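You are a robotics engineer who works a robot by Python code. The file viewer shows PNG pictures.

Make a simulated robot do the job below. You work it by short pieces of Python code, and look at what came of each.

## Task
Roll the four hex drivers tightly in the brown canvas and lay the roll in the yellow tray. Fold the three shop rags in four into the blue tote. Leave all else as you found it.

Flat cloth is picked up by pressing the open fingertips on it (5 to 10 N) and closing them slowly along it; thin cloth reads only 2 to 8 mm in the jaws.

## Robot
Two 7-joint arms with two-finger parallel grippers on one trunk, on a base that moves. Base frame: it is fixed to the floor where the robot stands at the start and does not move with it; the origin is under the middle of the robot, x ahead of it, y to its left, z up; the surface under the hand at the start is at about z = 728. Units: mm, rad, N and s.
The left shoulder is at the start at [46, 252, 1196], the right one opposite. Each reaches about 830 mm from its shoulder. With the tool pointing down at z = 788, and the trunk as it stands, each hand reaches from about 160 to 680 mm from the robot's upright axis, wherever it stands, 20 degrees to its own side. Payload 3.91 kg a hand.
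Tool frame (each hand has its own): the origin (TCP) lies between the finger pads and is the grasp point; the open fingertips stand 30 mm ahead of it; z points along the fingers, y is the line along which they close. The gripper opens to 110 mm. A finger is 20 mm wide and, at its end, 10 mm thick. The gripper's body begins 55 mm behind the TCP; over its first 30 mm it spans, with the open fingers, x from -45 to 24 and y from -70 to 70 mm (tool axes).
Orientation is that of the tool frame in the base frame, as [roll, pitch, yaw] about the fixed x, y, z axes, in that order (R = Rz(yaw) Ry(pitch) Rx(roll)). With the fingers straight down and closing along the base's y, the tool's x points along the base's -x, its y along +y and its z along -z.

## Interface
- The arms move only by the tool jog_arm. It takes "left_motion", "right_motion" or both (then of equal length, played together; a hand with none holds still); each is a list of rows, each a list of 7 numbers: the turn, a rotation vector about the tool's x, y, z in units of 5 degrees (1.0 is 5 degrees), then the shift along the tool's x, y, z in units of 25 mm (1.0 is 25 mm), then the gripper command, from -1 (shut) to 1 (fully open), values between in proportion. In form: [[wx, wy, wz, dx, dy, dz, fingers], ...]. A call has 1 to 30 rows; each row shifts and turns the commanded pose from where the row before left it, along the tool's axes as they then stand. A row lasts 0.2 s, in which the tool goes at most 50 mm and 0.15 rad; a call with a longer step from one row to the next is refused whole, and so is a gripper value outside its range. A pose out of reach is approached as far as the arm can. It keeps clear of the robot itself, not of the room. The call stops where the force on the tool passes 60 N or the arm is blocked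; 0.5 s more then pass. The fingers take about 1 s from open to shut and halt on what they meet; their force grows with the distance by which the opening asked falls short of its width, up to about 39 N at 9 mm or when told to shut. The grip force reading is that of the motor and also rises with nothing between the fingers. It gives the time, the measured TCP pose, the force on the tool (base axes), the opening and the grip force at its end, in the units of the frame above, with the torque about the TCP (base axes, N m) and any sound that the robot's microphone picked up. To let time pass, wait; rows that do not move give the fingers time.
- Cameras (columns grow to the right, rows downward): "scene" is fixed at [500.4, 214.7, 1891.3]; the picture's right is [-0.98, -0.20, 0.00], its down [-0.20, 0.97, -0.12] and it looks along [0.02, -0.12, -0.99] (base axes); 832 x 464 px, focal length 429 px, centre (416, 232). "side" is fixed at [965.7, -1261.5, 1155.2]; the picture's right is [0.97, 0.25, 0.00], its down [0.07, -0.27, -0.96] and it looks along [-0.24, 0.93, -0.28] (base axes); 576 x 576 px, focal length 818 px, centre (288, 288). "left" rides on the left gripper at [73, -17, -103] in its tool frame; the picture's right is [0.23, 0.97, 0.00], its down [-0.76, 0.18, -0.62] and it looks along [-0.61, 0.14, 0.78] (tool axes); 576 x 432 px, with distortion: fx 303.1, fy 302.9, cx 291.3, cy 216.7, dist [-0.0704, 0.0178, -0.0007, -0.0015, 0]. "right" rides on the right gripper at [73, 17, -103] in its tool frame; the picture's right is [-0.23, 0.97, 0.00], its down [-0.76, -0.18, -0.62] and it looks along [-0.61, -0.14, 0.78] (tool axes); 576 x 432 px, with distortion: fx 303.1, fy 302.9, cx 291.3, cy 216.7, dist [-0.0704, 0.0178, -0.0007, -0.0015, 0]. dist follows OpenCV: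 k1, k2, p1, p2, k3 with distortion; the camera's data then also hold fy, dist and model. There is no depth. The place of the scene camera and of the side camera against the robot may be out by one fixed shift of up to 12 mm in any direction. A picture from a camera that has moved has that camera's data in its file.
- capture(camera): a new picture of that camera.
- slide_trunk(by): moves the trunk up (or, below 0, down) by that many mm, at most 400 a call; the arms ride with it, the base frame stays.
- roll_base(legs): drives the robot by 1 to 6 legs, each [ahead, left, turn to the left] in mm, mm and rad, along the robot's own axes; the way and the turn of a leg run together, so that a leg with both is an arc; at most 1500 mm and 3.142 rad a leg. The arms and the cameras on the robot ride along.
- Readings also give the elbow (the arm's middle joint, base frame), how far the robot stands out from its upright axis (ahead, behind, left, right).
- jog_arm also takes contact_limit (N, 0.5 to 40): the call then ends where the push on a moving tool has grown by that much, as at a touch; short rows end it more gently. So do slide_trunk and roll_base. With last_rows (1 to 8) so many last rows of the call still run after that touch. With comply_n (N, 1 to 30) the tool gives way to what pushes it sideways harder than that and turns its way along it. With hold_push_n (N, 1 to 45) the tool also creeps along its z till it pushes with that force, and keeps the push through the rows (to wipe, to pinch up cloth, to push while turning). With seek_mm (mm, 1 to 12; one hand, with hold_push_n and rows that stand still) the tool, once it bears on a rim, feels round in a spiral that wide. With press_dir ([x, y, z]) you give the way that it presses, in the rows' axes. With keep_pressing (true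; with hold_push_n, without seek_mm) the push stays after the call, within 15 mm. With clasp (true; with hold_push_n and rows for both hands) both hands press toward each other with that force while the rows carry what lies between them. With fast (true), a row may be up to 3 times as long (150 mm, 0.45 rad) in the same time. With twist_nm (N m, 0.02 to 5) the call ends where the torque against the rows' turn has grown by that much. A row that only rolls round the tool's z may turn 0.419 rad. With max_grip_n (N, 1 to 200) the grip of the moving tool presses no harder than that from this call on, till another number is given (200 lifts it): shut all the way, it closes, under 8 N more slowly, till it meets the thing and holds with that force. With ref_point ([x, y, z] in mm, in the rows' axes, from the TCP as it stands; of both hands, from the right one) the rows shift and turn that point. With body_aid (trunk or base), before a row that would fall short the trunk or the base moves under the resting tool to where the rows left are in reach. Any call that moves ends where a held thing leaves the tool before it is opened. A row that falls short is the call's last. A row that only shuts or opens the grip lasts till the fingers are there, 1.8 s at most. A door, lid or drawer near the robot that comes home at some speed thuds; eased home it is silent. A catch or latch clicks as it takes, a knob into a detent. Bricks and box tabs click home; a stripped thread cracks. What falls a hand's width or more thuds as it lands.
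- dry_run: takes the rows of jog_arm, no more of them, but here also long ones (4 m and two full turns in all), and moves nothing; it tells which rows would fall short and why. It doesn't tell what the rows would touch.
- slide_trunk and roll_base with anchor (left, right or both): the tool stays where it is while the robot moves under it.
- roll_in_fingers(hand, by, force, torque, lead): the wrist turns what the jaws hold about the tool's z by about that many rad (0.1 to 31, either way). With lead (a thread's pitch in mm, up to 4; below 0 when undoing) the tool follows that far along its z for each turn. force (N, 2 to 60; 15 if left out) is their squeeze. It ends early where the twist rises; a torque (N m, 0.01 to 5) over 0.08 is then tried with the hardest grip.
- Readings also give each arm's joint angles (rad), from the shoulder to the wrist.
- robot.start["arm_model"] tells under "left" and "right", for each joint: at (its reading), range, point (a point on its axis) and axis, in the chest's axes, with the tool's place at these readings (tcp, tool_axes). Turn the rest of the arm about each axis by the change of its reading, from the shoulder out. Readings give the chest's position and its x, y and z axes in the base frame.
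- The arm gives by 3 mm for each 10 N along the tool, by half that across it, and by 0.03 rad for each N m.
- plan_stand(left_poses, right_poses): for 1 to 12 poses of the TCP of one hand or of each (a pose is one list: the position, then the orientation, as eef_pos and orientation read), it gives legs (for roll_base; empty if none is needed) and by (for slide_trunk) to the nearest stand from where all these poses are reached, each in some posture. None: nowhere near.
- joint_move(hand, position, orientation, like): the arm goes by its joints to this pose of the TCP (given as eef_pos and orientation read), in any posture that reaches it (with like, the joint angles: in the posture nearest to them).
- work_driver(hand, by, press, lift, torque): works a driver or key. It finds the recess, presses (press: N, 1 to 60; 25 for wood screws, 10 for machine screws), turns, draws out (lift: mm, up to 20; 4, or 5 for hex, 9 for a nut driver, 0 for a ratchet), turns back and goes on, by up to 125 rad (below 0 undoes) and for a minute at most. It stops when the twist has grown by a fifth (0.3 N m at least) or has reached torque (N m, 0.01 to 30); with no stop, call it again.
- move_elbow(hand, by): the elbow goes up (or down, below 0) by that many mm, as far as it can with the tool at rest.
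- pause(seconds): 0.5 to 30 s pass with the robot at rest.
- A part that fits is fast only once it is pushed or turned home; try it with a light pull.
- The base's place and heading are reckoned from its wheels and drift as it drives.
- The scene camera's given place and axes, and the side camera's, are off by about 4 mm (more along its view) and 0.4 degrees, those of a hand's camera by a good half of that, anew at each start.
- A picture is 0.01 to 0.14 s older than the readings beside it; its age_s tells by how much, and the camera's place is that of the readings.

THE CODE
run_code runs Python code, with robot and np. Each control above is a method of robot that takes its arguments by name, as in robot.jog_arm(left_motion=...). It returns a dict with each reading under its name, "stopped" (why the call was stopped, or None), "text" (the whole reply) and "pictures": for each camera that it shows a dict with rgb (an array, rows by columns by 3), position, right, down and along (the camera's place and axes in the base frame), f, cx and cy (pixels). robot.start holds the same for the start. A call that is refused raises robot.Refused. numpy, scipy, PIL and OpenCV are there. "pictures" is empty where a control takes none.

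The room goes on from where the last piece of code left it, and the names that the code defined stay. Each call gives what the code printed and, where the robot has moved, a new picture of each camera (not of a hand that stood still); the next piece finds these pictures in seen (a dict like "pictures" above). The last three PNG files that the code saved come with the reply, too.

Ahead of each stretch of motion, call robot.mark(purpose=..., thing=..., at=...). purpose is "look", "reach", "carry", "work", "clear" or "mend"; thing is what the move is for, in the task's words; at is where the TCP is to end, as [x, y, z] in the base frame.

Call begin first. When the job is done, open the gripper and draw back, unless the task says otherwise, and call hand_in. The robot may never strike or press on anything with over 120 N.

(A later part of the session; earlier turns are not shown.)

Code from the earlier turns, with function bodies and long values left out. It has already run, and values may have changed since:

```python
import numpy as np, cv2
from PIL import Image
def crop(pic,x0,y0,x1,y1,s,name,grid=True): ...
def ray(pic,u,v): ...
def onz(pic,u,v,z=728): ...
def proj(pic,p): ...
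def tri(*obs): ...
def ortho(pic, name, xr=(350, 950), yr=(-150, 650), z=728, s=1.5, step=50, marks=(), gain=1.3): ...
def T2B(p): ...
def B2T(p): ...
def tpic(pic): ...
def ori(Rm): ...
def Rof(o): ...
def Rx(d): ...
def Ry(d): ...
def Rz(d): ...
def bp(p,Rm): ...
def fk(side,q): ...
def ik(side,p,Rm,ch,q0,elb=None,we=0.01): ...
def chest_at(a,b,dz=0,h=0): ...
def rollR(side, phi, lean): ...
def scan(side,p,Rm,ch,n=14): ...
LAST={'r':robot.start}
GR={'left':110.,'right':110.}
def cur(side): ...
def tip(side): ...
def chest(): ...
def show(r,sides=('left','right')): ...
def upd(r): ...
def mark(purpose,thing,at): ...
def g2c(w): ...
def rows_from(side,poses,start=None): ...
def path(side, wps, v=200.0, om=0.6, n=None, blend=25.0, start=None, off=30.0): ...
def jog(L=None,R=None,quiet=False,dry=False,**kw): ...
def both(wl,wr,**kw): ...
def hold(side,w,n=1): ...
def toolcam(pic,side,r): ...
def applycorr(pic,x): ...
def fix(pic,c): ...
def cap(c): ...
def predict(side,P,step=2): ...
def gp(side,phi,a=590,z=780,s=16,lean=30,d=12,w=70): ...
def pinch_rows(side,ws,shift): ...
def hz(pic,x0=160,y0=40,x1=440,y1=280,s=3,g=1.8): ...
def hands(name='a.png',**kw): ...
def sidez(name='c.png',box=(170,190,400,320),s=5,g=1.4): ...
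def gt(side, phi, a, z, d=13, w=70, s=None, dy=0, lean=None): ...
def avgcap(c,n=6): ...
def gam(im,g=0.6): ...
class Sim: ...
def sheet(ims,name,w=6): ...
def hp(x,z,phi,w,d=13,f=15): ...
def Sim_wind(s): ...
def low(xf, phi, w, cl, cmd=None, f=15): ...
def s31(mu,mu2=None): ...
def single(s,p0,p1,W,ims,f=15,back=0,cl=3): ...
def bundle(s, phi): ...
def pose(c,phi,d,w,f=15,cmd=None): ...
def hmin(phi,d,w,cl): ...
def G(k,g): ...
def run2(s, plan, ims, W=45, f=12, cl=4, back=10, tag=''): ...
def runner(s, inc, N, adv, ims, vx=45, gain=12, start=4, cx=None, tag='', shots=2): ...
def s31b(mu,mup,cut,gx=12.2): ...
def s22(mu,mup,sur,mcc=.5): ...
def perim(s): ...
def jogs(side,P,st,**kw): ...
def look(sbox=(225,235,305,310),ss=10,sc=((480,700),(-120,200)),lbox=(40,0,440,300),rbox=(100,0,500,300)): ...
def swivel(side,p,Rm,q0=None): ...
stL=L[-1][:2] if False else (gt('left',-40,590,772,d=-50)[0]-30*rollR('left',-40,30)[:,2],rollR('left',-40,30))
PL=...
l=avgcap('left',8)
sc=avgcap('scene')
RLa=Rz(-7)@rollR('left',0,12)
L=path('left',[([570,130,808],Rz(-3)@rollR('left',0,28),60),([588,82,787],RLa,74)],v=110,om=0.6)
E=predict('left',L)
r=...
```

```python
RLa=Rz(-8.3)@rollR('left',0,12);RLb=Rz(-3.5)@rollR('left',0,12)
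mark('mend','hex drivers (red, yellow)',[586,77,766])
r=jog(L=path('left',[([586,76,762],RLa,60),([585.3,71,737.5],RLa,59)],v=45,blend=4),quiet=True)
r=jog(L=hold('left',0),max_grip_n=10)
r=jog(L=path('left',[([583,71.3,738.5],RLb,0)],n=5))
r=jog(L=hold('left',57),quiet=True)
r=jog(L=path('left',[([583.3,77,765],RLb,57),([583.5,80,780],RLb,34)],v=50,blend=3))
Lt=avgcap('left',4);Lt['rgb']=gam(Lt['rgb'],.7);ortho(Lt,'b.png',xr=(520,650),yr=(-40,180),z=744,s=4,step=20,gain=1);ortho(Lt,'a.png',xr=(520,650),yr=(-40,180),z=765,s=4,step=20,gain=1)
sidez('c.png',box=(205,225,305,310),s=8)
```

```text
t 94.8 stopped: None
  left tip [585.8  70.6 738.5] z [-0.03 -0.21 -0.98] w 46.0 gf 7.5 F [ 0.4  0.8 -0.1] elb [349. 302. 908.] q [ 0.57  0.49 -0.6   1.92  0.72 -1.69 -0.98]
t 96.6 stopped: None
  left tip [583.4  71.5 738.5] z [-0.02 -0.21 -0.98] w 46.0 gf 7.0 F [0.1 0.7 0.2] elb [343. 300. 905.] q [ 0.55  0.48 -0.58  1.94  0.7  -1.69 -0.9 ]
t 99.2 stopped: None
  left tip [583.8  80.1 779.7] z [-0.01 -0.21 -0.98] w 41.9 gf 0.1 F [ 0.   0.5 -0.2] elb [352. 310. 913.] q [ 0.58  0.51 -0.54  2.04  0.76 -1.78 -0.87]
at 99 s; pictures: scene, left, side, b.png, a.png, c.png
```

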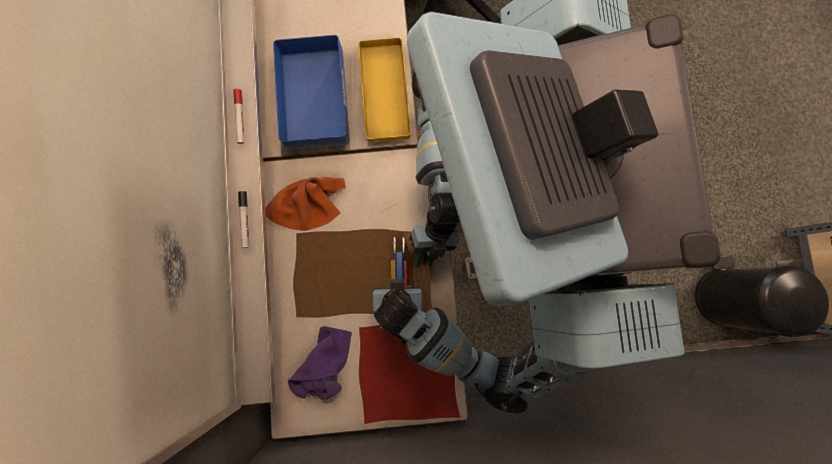

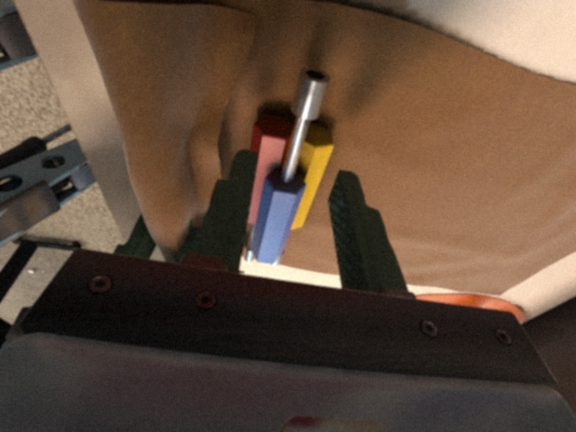

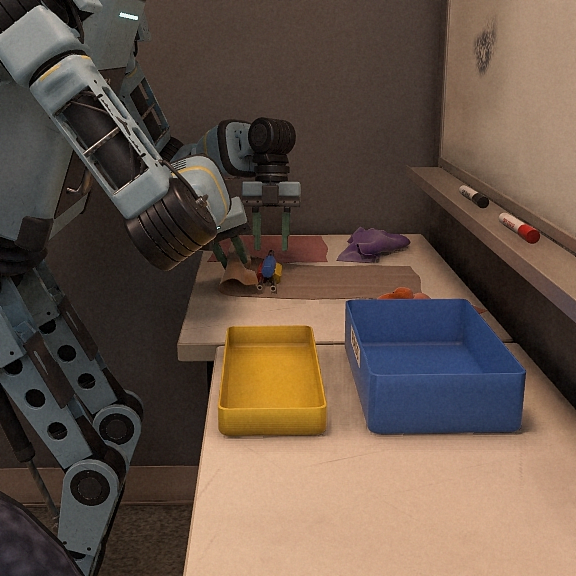

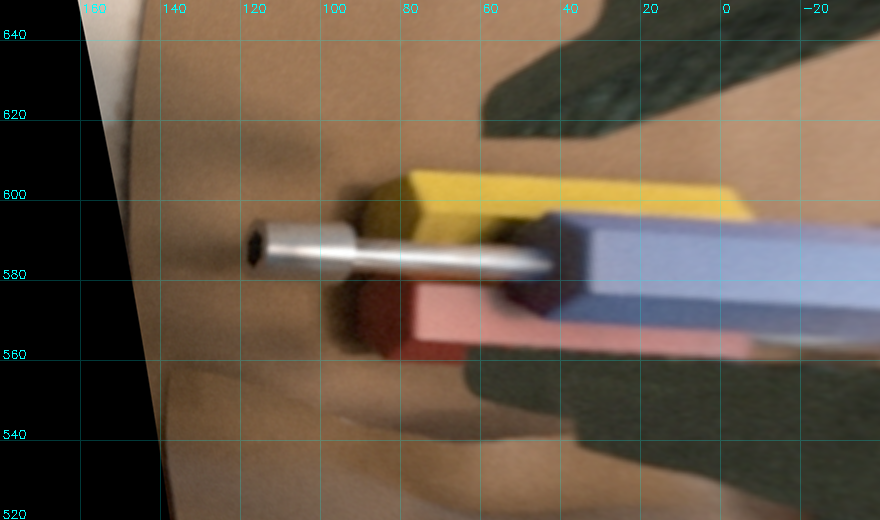

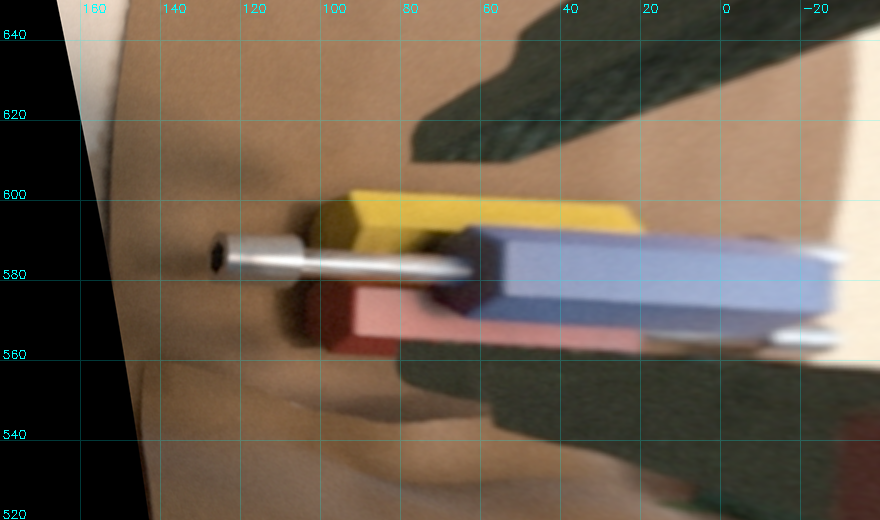

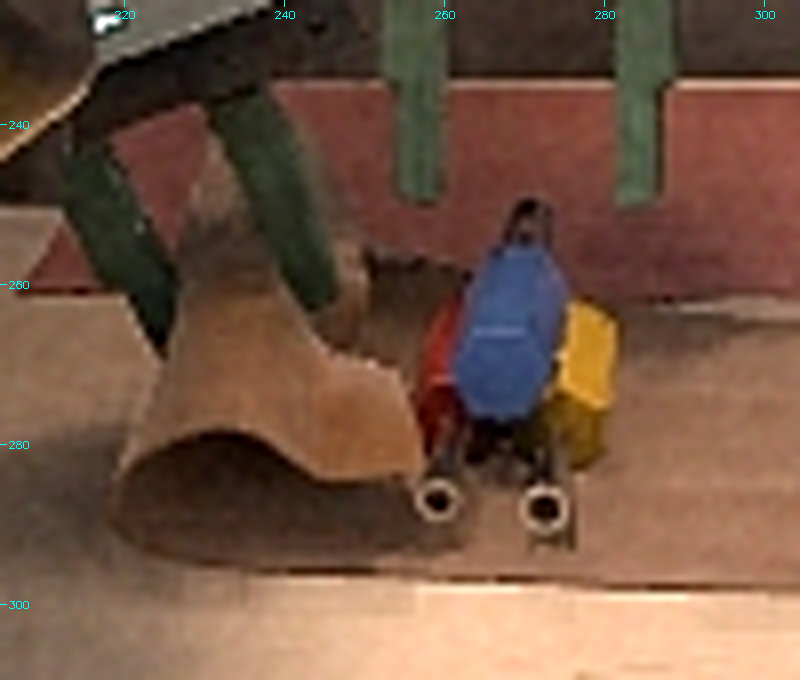

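```python
RLc=Rz(-3.3)@rollR('left',0,4)
mark('mend','hex driver (blue)',[583.4,80,787])
r=jog(L=path('left',[([583.4,78,764],RLc,20)],v=40),quiet=True)
r=jog(L=path('left',[([583.4,78,755],RLc,20)],v=12),contact_limit=2.5)
t=tip('left');r=jog(L=path('left',[(t+[0,0,0.8],RLc,0)],n=1)+[(cur('left')[0]+[0,0,.8],RLc,0)]*3,max_grip_n=30)
zb=tip('left')[2]
r=jog(L=path('left',[([586,78,zb+10],RLc,0),([595,77.5,zb+12],RLc,0)],v=25,blend=3))
Lt=avgcap('left',4);Lt['rgb']=gam(Lt['rgb'],.7);ortho(Lt,'b.png',xr=(520,650),yr=(-40,180),z=744,s=4,step=20,gain=1)
sidez('c.png',box=(205,225,305,310),s=8)
```

```text
t 102.3 stopped: stopped in row 5 (left hand): the force on the tool changed by as much as was asked; the commanded pose now lies on the row's line, as far along as the tool got
  left tip [582.9  78.1 757.7] z [-0.01 -0.07 -1.  ] w 20.8 gf 0.1 F [0.3 1.  1. ] elb [363. 297. 910.] q [ 0.62  0.48 -0.66  1.99  0.62 -1.83 -0.82]
t 103.2 stopped: None
  left tip [582.9  77.9 758.4] z [ 0.   -0.07 -1.  ] w 5.7 gf 31.5 F [0.2 0.5 0.1] elb [361. 297. 910.] q [ 0.62  0.48 -0.65  2.    0.62 -1.82 -0.81]
t 104.7 stopped: None
  left tip [595.2  77.6 770.3] z [-0.01 -0.07 -1.  ] w 5.7 gf 31.4 F [-0.2  0.9 -0.5] elb [375. 293. 914.] q [ 0.66  0.46 -0.65  1.97  0.65 -1.86 -0.82]
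at 105 s; pictures: scene, left, side, b.png, c.png
```

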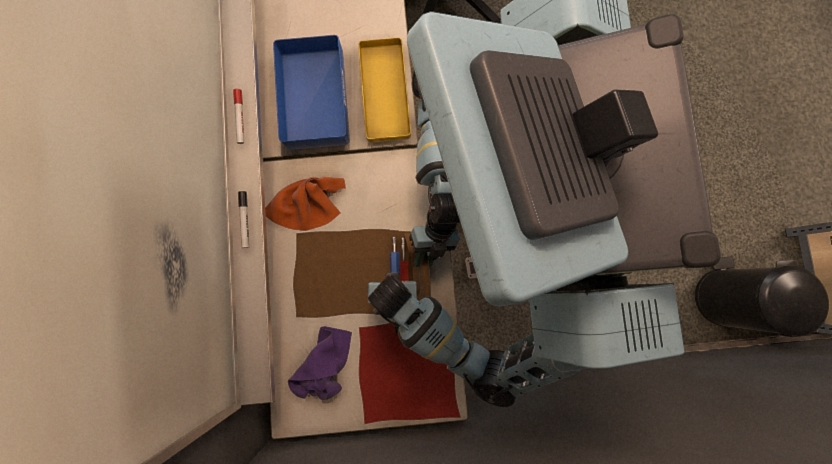

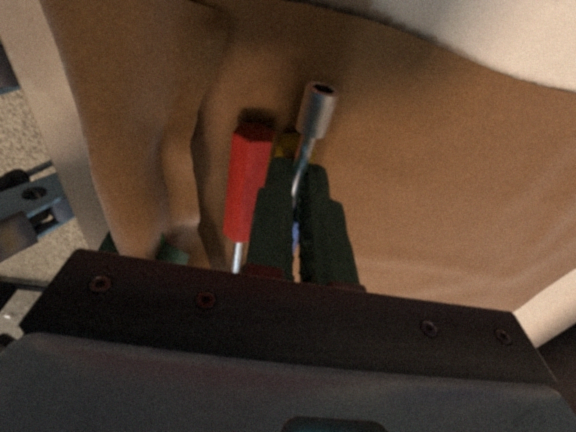

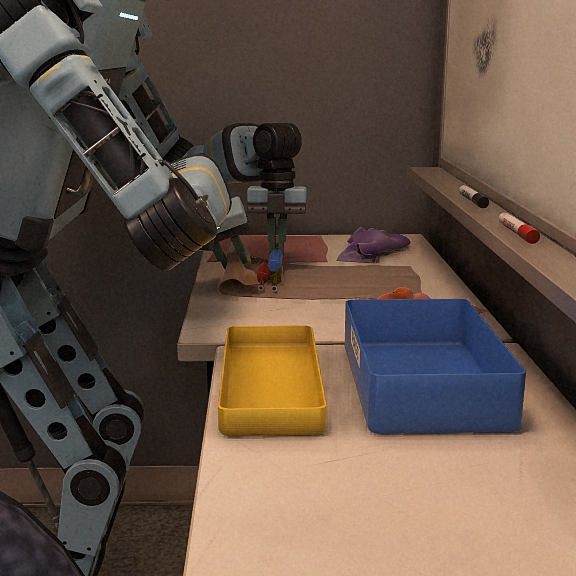

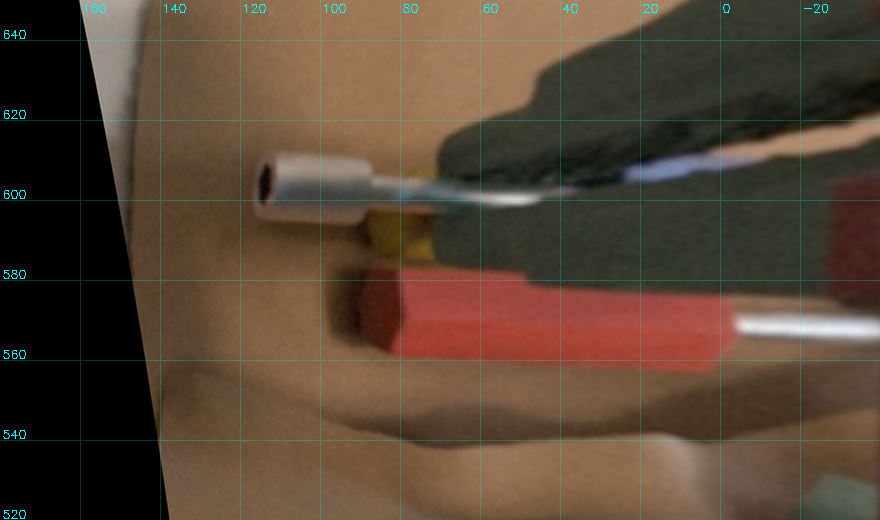

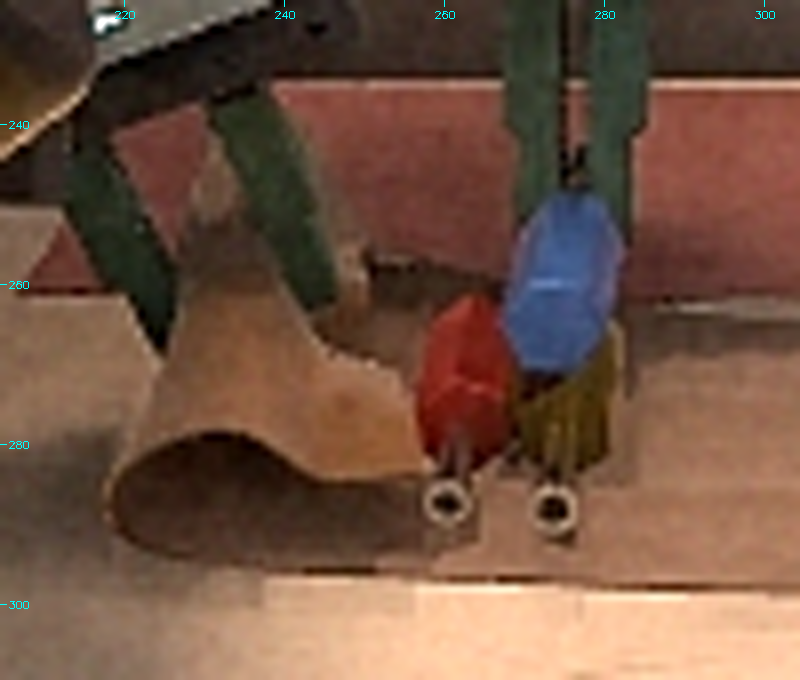

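```python
RLd=Rz(-3)@rollR('left',26,4)
mark('mend','hex driver (blue)',[607,80,788])
r=jog(L=path('left',[([595.8,78,771],RLd,0)],off=25.5,om=0.45),quiet=True)
sidez('a.png',box=(235,225,315,300),s=9)
r=jog(L=path('left',[([595.8,78,761],RLd,0)],off=25.5,v=12),contact_limit=1.8)
sidez('c.png',box=(235,225,315,300),s=9)
```

```text
t 108.1 stopped: stopped in row 6 (left hand): the force on the tool changed by as much as was asked; the commanded pose now lies on the row's line, as far along as the tool got
  left tip [594.   77.3 760.7] z [-0.44 -0.05 -0.9 ] w 5.7 gf 31.2 F [ 0.1  0.4 -0.8] elb [466. 300. 978.] q [ 1.05  0.51 -1.03  1.55  1.23 -1.83 -0.73]
at 108 s; pictures: scene, left, side, a.png, c.png
```

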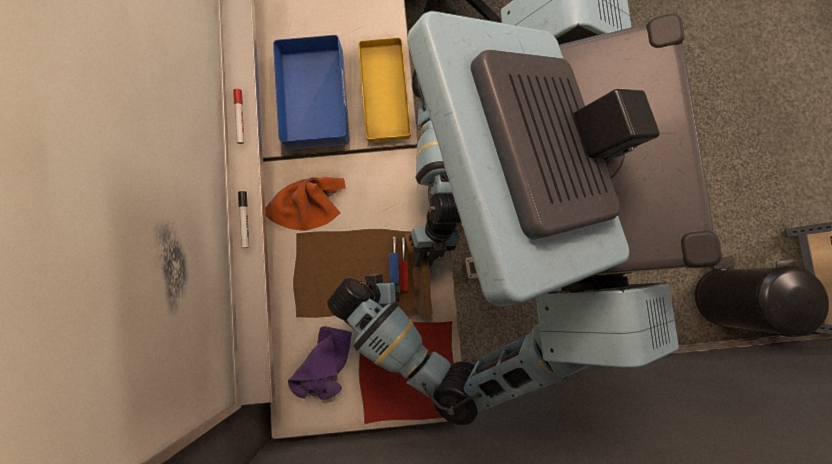

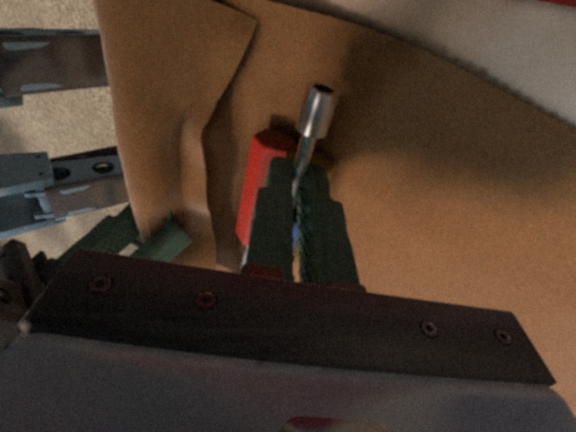

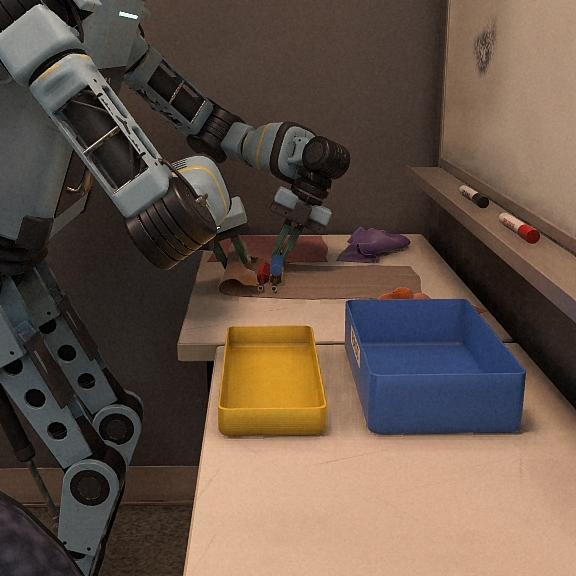

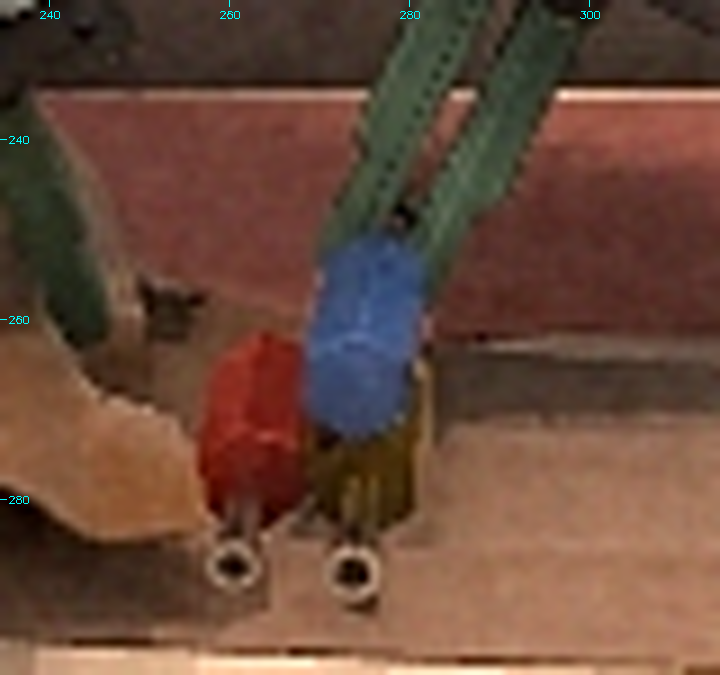

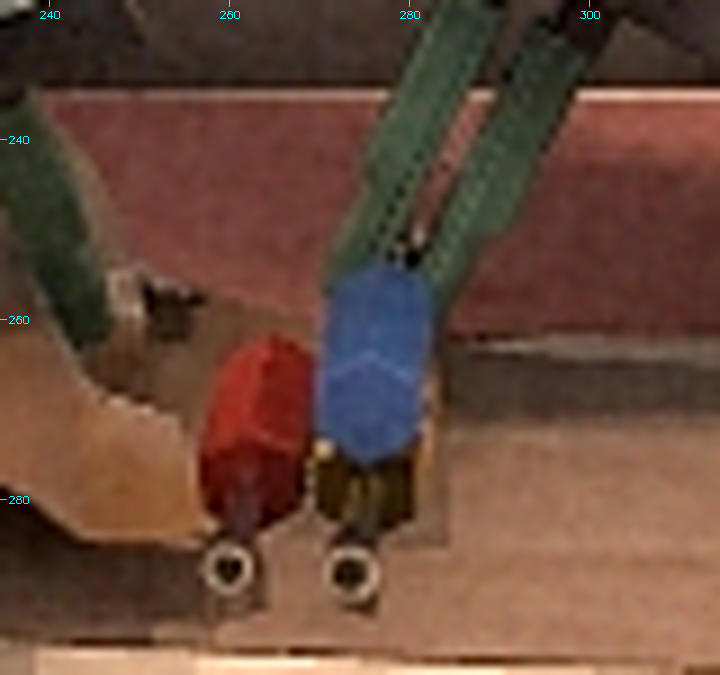

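```python
r=jog(L=hold('left',14),quiet=True)
mark('mend','brown canvas (left corner)',[535,195,790])
t=tip('left')
RLm=rollR('left',-20,52)
L=path('left',[(t-32*RLd[:,2],RLd,18),([570,165,800],rollR('left',0,32),24),([536,172,772],RLm,26)],v=110,om=0.6,blend=10)
E=predict('left',L,1)
d=jog(L=L,dry=True)
if E[:,1].max()<345:
    r=jog(L=L[:-5])
    if B2T(r['left_elbow'])[1]<345: r=jog(L=L[-5:])
```

```text
left elbow b [299. 300. 328. 356. 383. 407. 429. 447. 456. 461. 462. 457. 452. 452.] end [ 235.  452. 1037.] max err 0.0 q [ 0.03  1.1  -0.32  1.9   1.96 -0.75 -1.94]
dry 13 every row is in reach
at 109 s; pictures: scene, left, side
```

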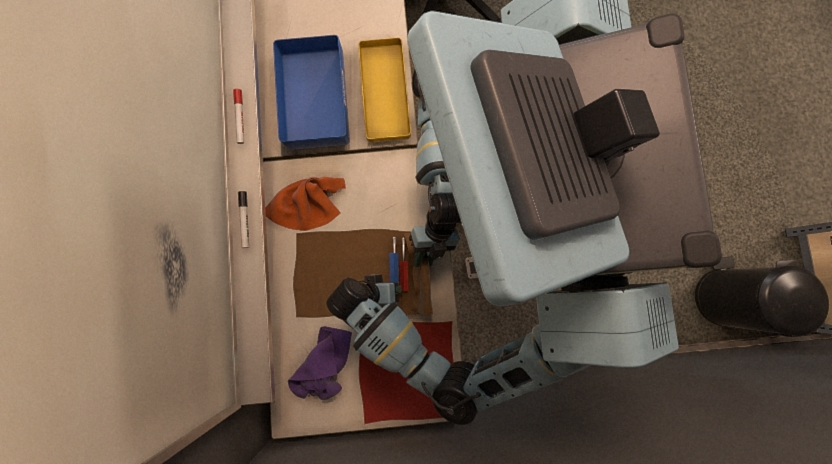

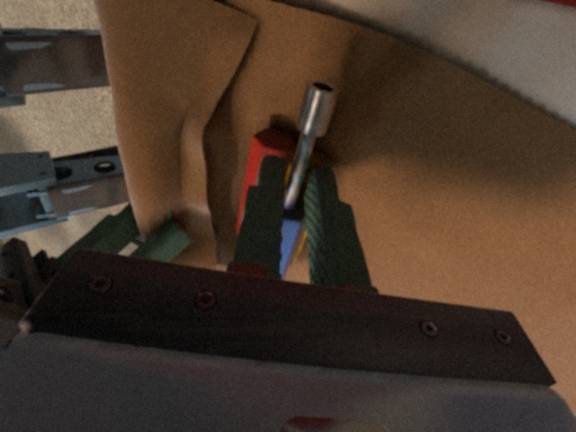

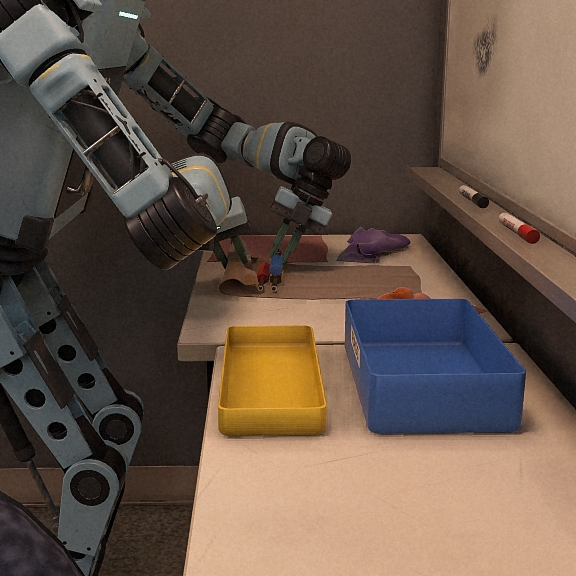

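```python
def elbows(side,P):
    ch=chest();q=np.array(LAST['r'][side+'_joint angles']);E=[]
    for x in P:
        q,e,pts=ik(side,x[0],x[1],ch,q);E.append(pts[3])
    return np.array(E)
def tuck(tb=235):
    p,Rm=cur('left');ch=chest();q0=np.array(LAST['r']['left_joint angles']);el=B2T(LAST['r']['left_elbow'])
    q,e,pts=ik('left',p,Rm,ch,q0,elb=np.array([el[0]-20,tb,el[2]-120]),we=0.03)
    dz=pts[3][2]-el[2]
    if dz<-8:
        r=upd(robot.move_elbow(hand='left',by=float(dz)));print('  tuck',round(dz),B2T(r['left_elbow']).round(),r['stopped'])
        return True
    return False
def safe(L,R=None,lim=335,**kw):
    if R:
        L=L+[L[-1]]*(len(R)-len(L));R=R+[R[-1]]*(len(L)-len(R))
    i=0;tk=False
    while i<len(L):
        E=elbows('left',L[i:]);b0=B2T(LAST['r']['left_elbow'])[1]
        margin=E[:,1]+np.minimum(np.arange(1,len(E)+1)*3.0,35)*(E[:,2]<930)
        bad=np.nonzero(margin>max(lim+20,b0+5))[0];k=len(E) if len(bad)==0 else bad[0]
        if k<2 and k<len(E):
            if tk or not tuck(): print('elbow limit at row',i);return None
            tk=True;continue
        r=jog(L[i:i+k],R[i:i+k] if R else None,quiet=(i+k<len(L)),**kw);i+=k;tk=False
        if r['stopped']: return r
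        if i<len(L): tuck();tk=True
    return r
r=safe(L)
Lt=avgcap('left',6);Lt['rgb']=gam(Lt['rgb'],.55);crop(Lt,130,20,450,260,3,'b.png')
```

```text
tuck -53 [438. 301. 954.] None
  tuck -59 [368. 303. 916.] None
t 116.3 stopped: None
  left tip [535.1 172.6 772.9] z [ 0.21 -0.79 -0.58] w 26.5 gf 0.1 F [-0.1  0.8 -0.3] elb [182. 351. 933.] q [-0.04  0.59  0.15  1.91  1.53 -1.28 -1.83]
at 116 s; pictures: scene, left, side, b.png
```

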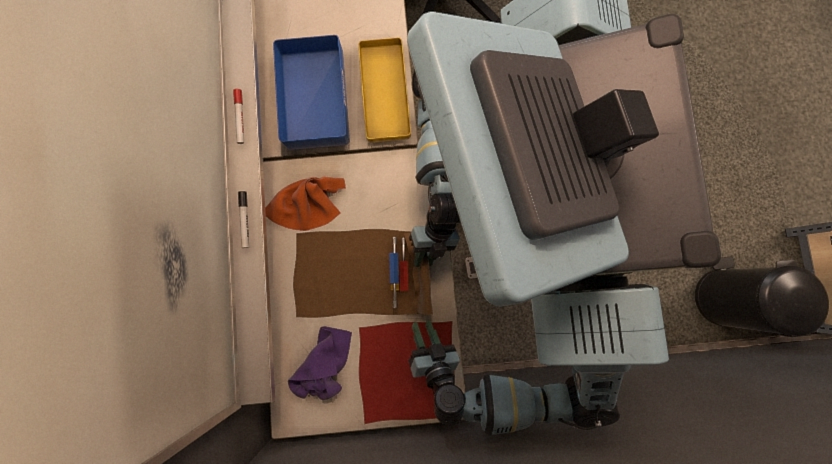

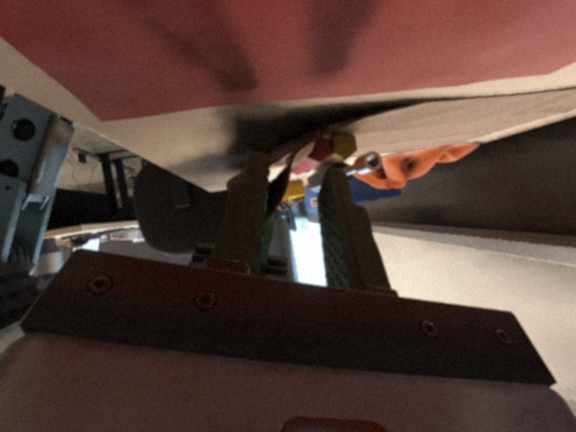

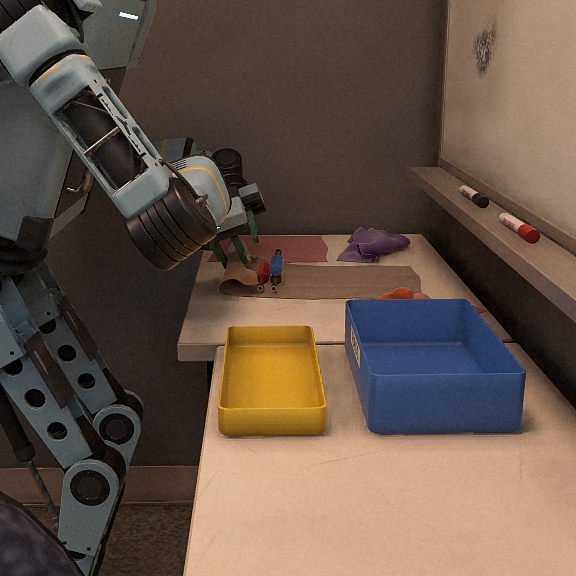

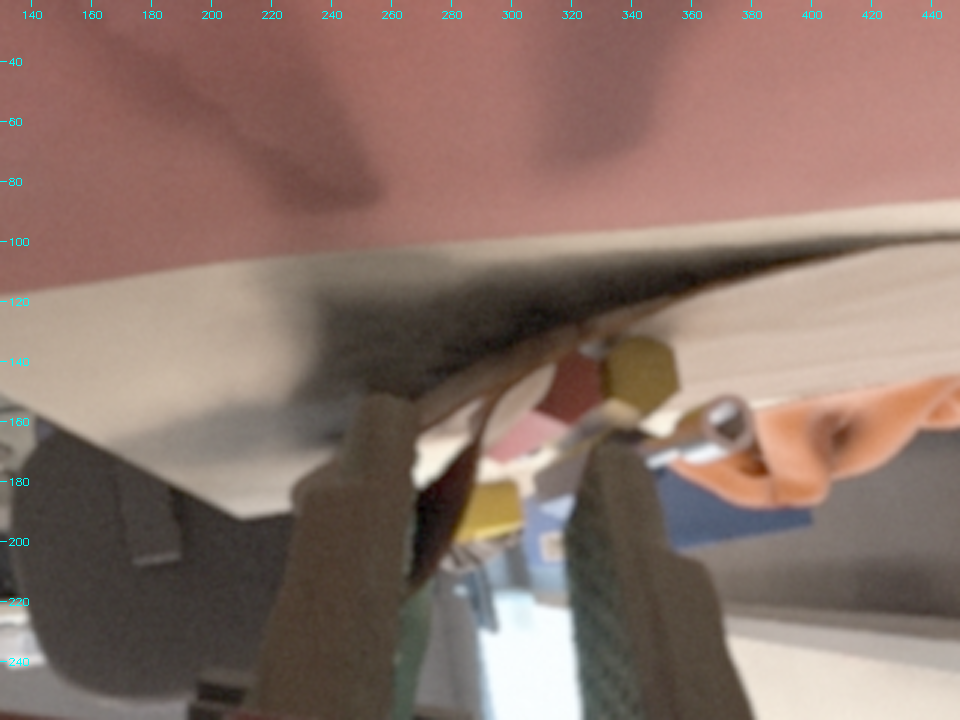

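```python
def onb(pic,u,v,b):
    o,d=ray(pic,u,v);return o+d*(b-o[1])/d[1]
print(Lt['position'].round())
for n,(u,v) in dict(corner=(315,141),hem=(300,146),fold=(291,154),w1=(288,170),w2=(283,195),w3=(275,208),w4=(267,216),f0=(268,154),f1=(290,143),f2=(320,131),f3=(350,119),f4=(420,101)).items(): print(n,onb(Lt,u,v,147).round(0))
def orthob(pic,name,b,ar=(470,640),zr=(715,820),s=6,marks=()):
    A,Z=np.meshgrid(ar[0]+(np.arange((ar[1]-ar[0])*s)+.5)/s,zr[1]-(np.arange((zr[1]-zr[0])*s)+.5)/s)
    uv=proj(pic,np.stack([A,np.full_like(A,b),Z],-1)).astype(np.float32)
    im=np.ascontiguousarray(cv2.remap(pic['rgb'],uv[...,0],uv[...,1],cv2.INTER_CUBIC)).astype(np.uint8)
    for a in range(ar[0]//20*20+20,ar[1],20):
        cv2.putText(im,str(a),((a-ar[0])*s-12,12),0,.4,(0,255,255),1)
        for z in range(zr[0]//20*20+20,zr[1],20): cv2.drawMarker(im,((a-ar[0])*s,(zr[1]-z)*s),(0,255,255),cv2.MARKER_CROSS,5,1)
    for z in range(zr[0]//20*20+20,zr[1],20): cv2.putText(im,str(z),(2,(zr[1]-z)*s+4),0,.4,(0,255,255),1)
    Image.fromarray(im).save(name)
orthob(Lt,'a.png',147)
```

```text
[511. 320. 785.]
corner [556. 147. 751.]
hem [547. 147. 753.]
fold [541. 147. 757.]
w1 [538. 147. 766.]
w2 [532. 147. 780.]
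w3 [527. 147. 786.]
w4 [521. 147. 790.]
f0 [528. 147. 755.]
f1 [542. 147. 751.]
f2 [560. 147. 746.]
f3 [580. 147. 741.]
f4 [628. 147. 735.]
at 116 s; pictures: a.png
```

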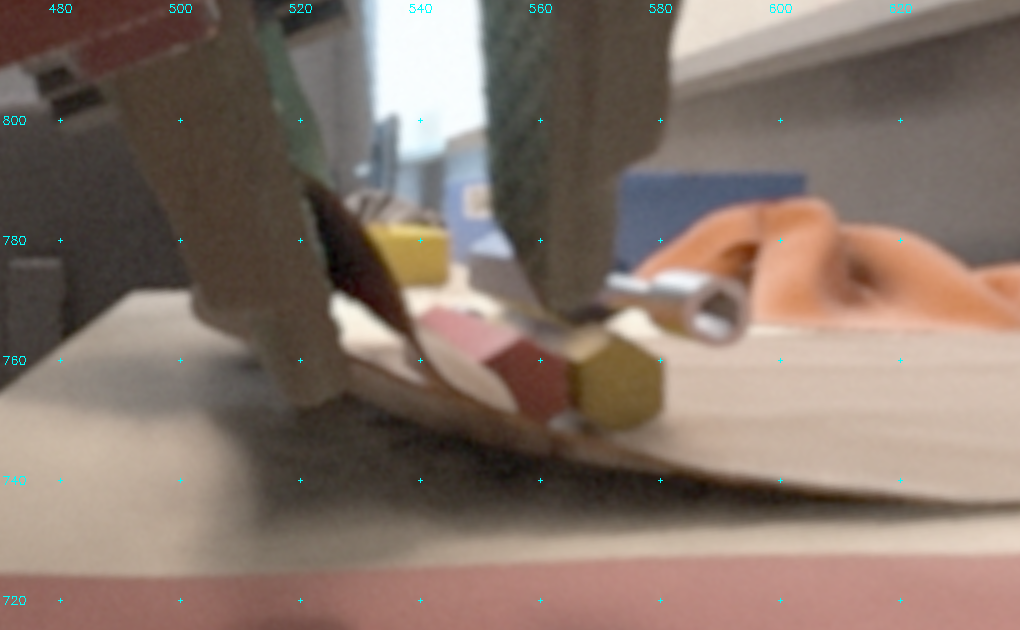

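```python
mark('mend','brown canvas (left corner)',[533,158,783])
RLm=rollR('left',-22,52)
r=safe(path('left',[([538,152,768],RLm,20),([539.5,135,765],RLm,20)],v=35,blend=3))
Lt=avgcap('left',6);Lt['rgb']=gam(Lt['rgb'],.55);crop(Lt,180,60,420,260,4,'b.png')
```

```text
t 118.0 stopped: None
  left tip [540.2 134.8 764.8] z [ 0.22 -0.79 -0.57] w 19.5 gf 0.0 F [0.1 0.8 0. ] elb [184. 334. 921.] q [-0.02  0.54  0.07  1.94  1.45 -1.23 -1.81]
at 118 s; pictures: scene, left, side, b.png
```

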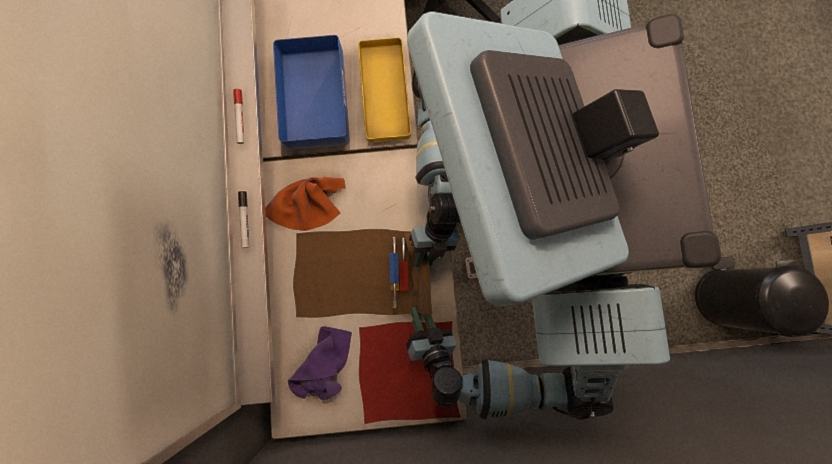

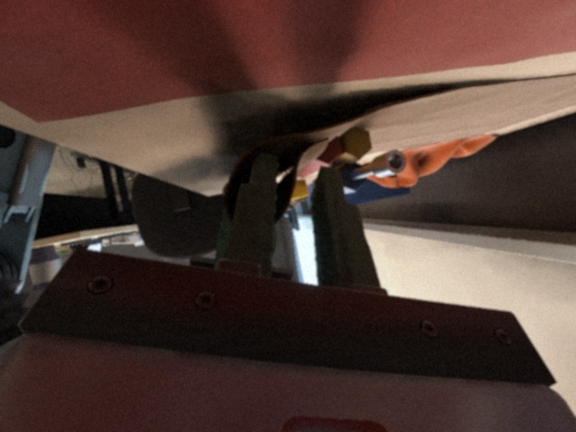

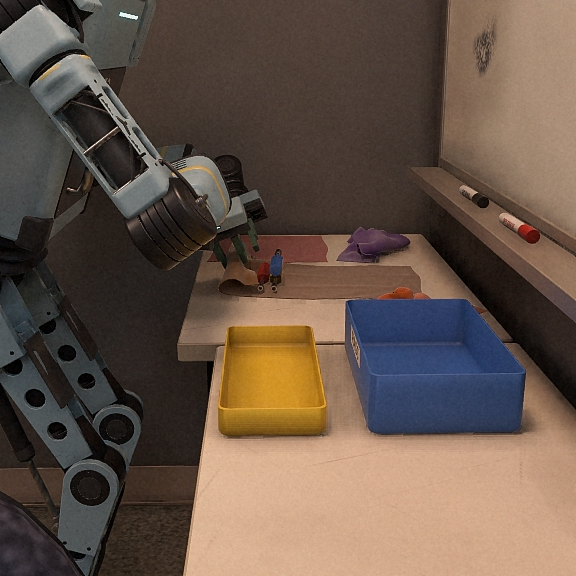

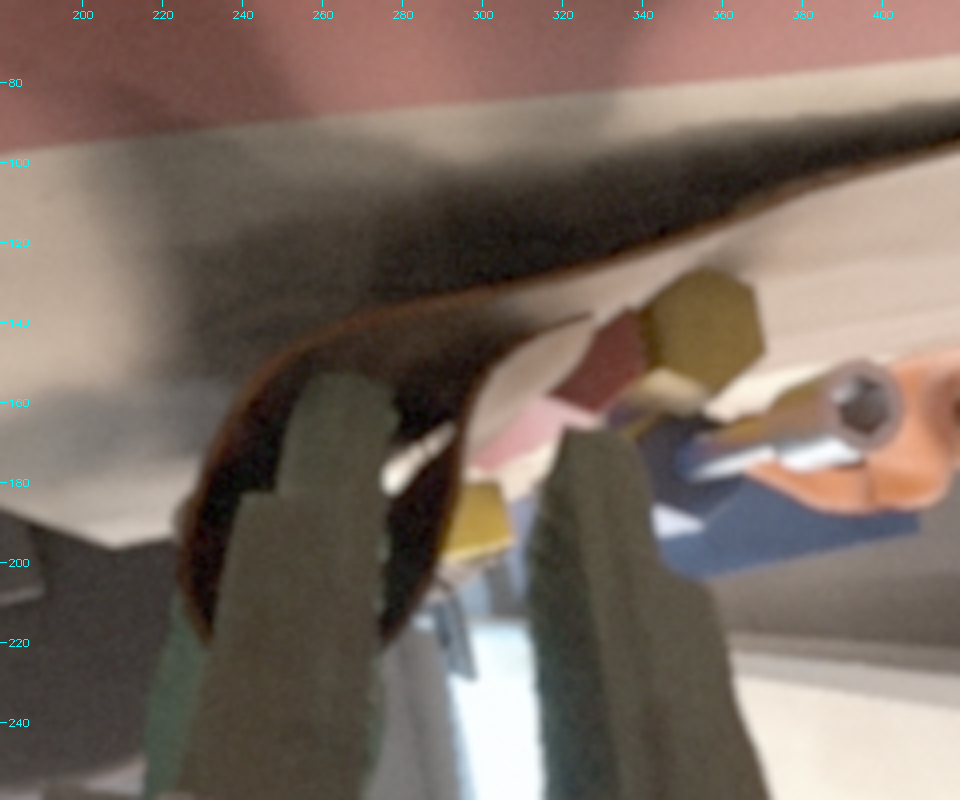

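```python
r=jog(L=path('left',[([541.5,129,764.5],RLm,19)],n=2),quiet=True)
r=jog(L=hold('left',0),max_grip_n=200)
Lt=avgcap('left',6);Lt['rgb']=gam(Lt['rgb'],.55);crop(Lt,180,60,420,260,4,'b.png')
```

```text
t 119.3 stopped: None
  left tip [541.  128.9 764.1] z [ 0.24 -0.79 -0.57] w 1.8 gf 39.4 F [ 0.2  0.9 -0.3] elb [183. 331. 919.] q [-0.02  0.53  0.06  1.95  1.44 -1.21 -1.8 ]
at 119 s; pictures: scene, left, side, b.png
```

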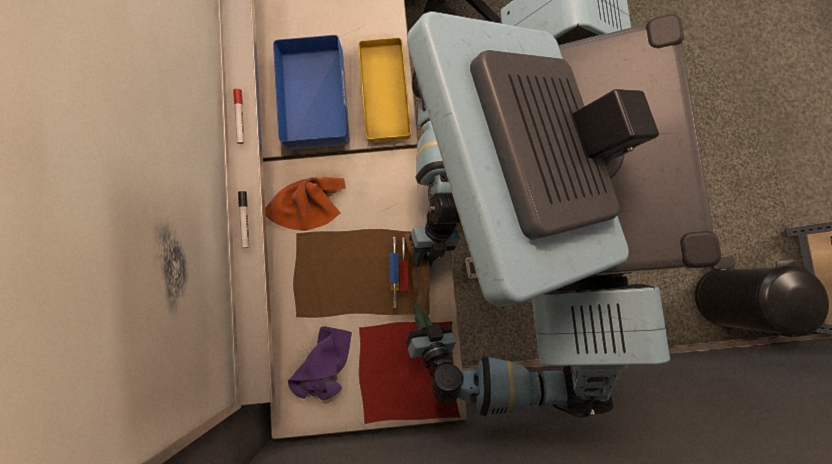

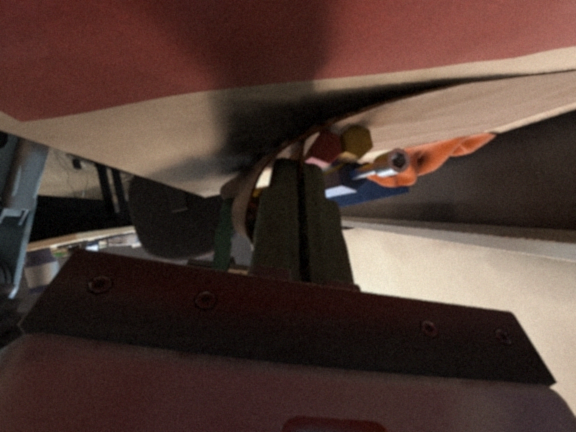

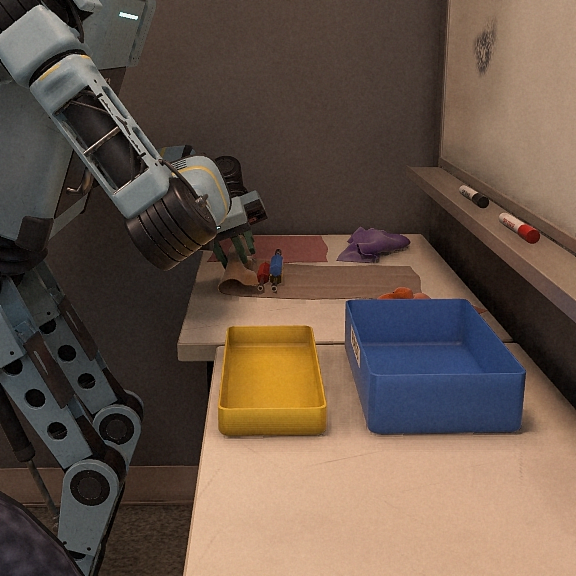

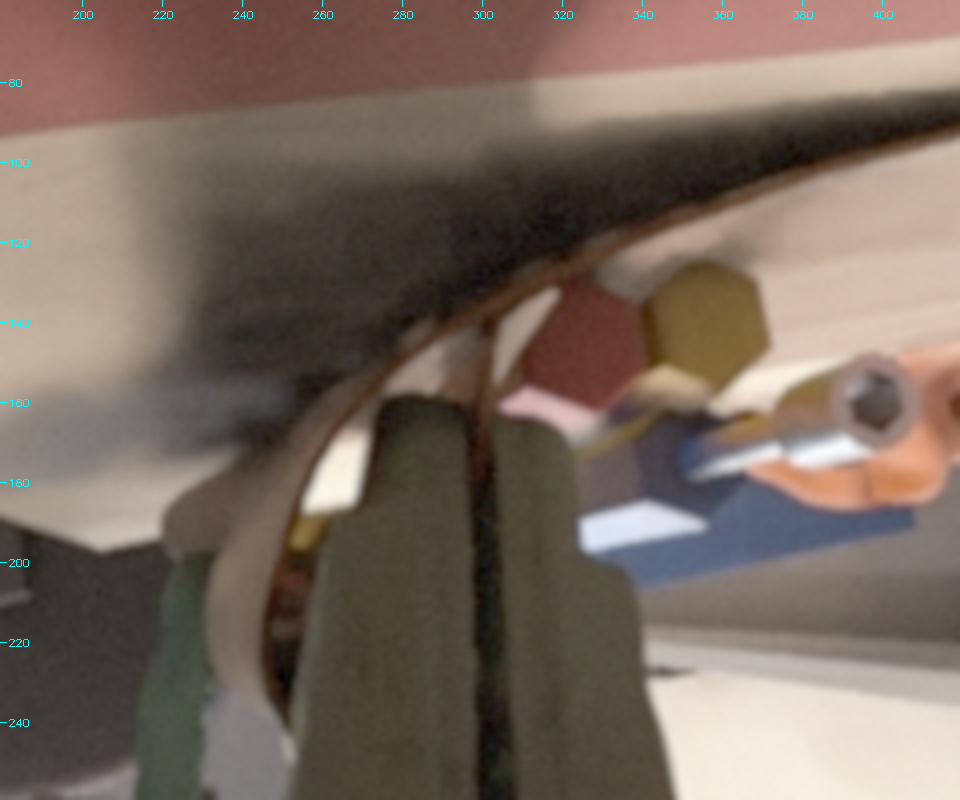

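```python
mark('mend','hex driver (green)',[521,5,762])
r=jog(L=path('left',[([538,127,760],RLm,0)],n=6),R=path('right',[([520,13.5,750],rollR('right',0,30),0)],off=20,n=6),quiet=True)
r=jog(R=path('right',[([520,13.5,738],rollR('right',0,30),0)],off=20,v=15),contact_limit=3)
r=jog(R=hold('right',33),quiet=True)
t=tip('right');Rg=rollR('right',0,30)
r=jog(R=path('right',[(t-45*Rg[:,2],Rg,35),([525,-10,815],rollR('right',0,15),30)],v=70,blend=8))
mark('mend','brown canvas (left corner)',[455,130,785])
L=path('left',[([520,122,795],rollR('left',-12,50),0),([480,112,795],rollR('left',0,47),0),([452,105,768],rollR('left',10,45),0)],v=60,om=0.4,blend=10)
jog(L=L,dry=True)
r=safe(L)
```

```text
t 122.6 stopped: stopped in row 6 (right hand): the force on the tool changed by as much as was asked; the commanded pose now lies on the row's line, as far along as the tool got
  right tip [520.4  18.8 734.6] z [ 0.    0.5  -0.87] w 24.2 gf 14.4 F [0.3 0.8 0.2] elb [ 462. -394.  938.] q [ 1.01  0.24 -1.45  1.76  0.75 -1.09 -0.14]
t 129.8 stopped: None
  right tip [524.5 -10.4 814.8] z [-0.    0.26 -0.96] w 29.4 gf 0.1 F [-0.2  0.6 -0.1] elb [ 508. -373.  978.] q [ 1.19  0.18 -1.41  1.91  0.87 -1.52  0.02]
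dry 12 every row is in reach
  tuck -59 [186. 233. 879.] None
t 134.7 stopped: None
  left tip [452.2 105.1 769. ] z [-0.12 -0.71 -0.69] w 1.8 gf 39.0 F [ 0.7  0.5 -0.3] elb [172. 285. 899.] q [-0.03  0.38  0.1   2.11  1.2  -1.72 -1.25]
at 135 s; pictures: scene, right, left, side
```

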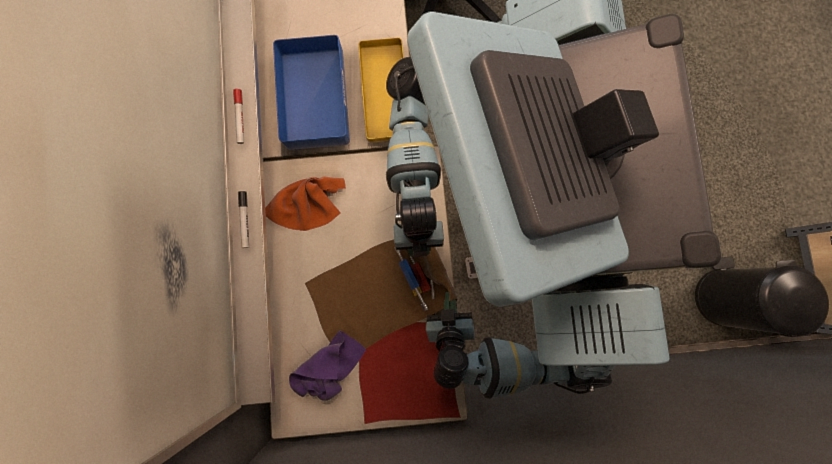

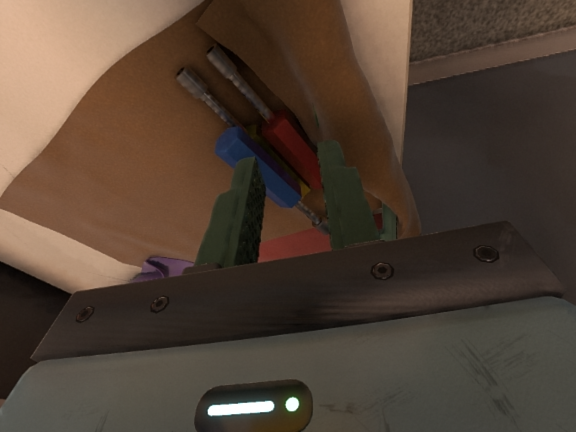

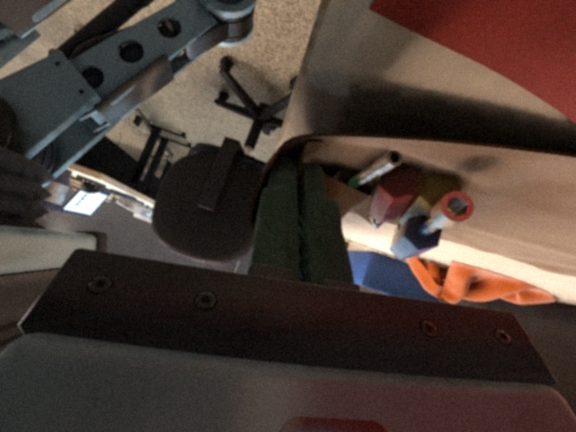

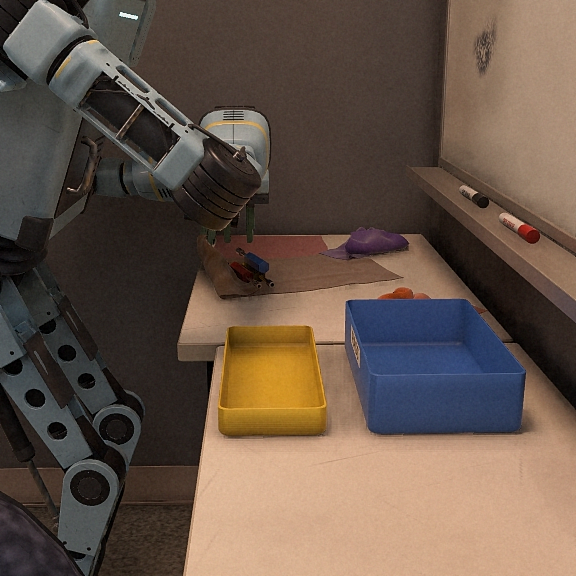

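```python
sc=avgcap('scene');sc['rgb']=gam(sc['rgb'],.8);ortho(sc,'a.png',xr=(400,920),yr=(-140,440),z=731,s=2,step=50,gain=1)
l=avgcap('left',6);rr=avgcap('right',4)
Image.fromarray(np.hstack([cv2.resize(gam(x['rgb'][b[1]:b[3],b[0]:b[2]],.55),None,fx=3,fy=3,interpolation=cv2.INTER_CUBIC) for x,b in ((l,(220,60,520,320)),(rr,(150,0,450,260)))])).save('b.png')
sidez('c.png',box=(185,225,305,310),s=8,g=1.7)
```

```text
at 135 s; pictures: a.png, b.png, c.png
```

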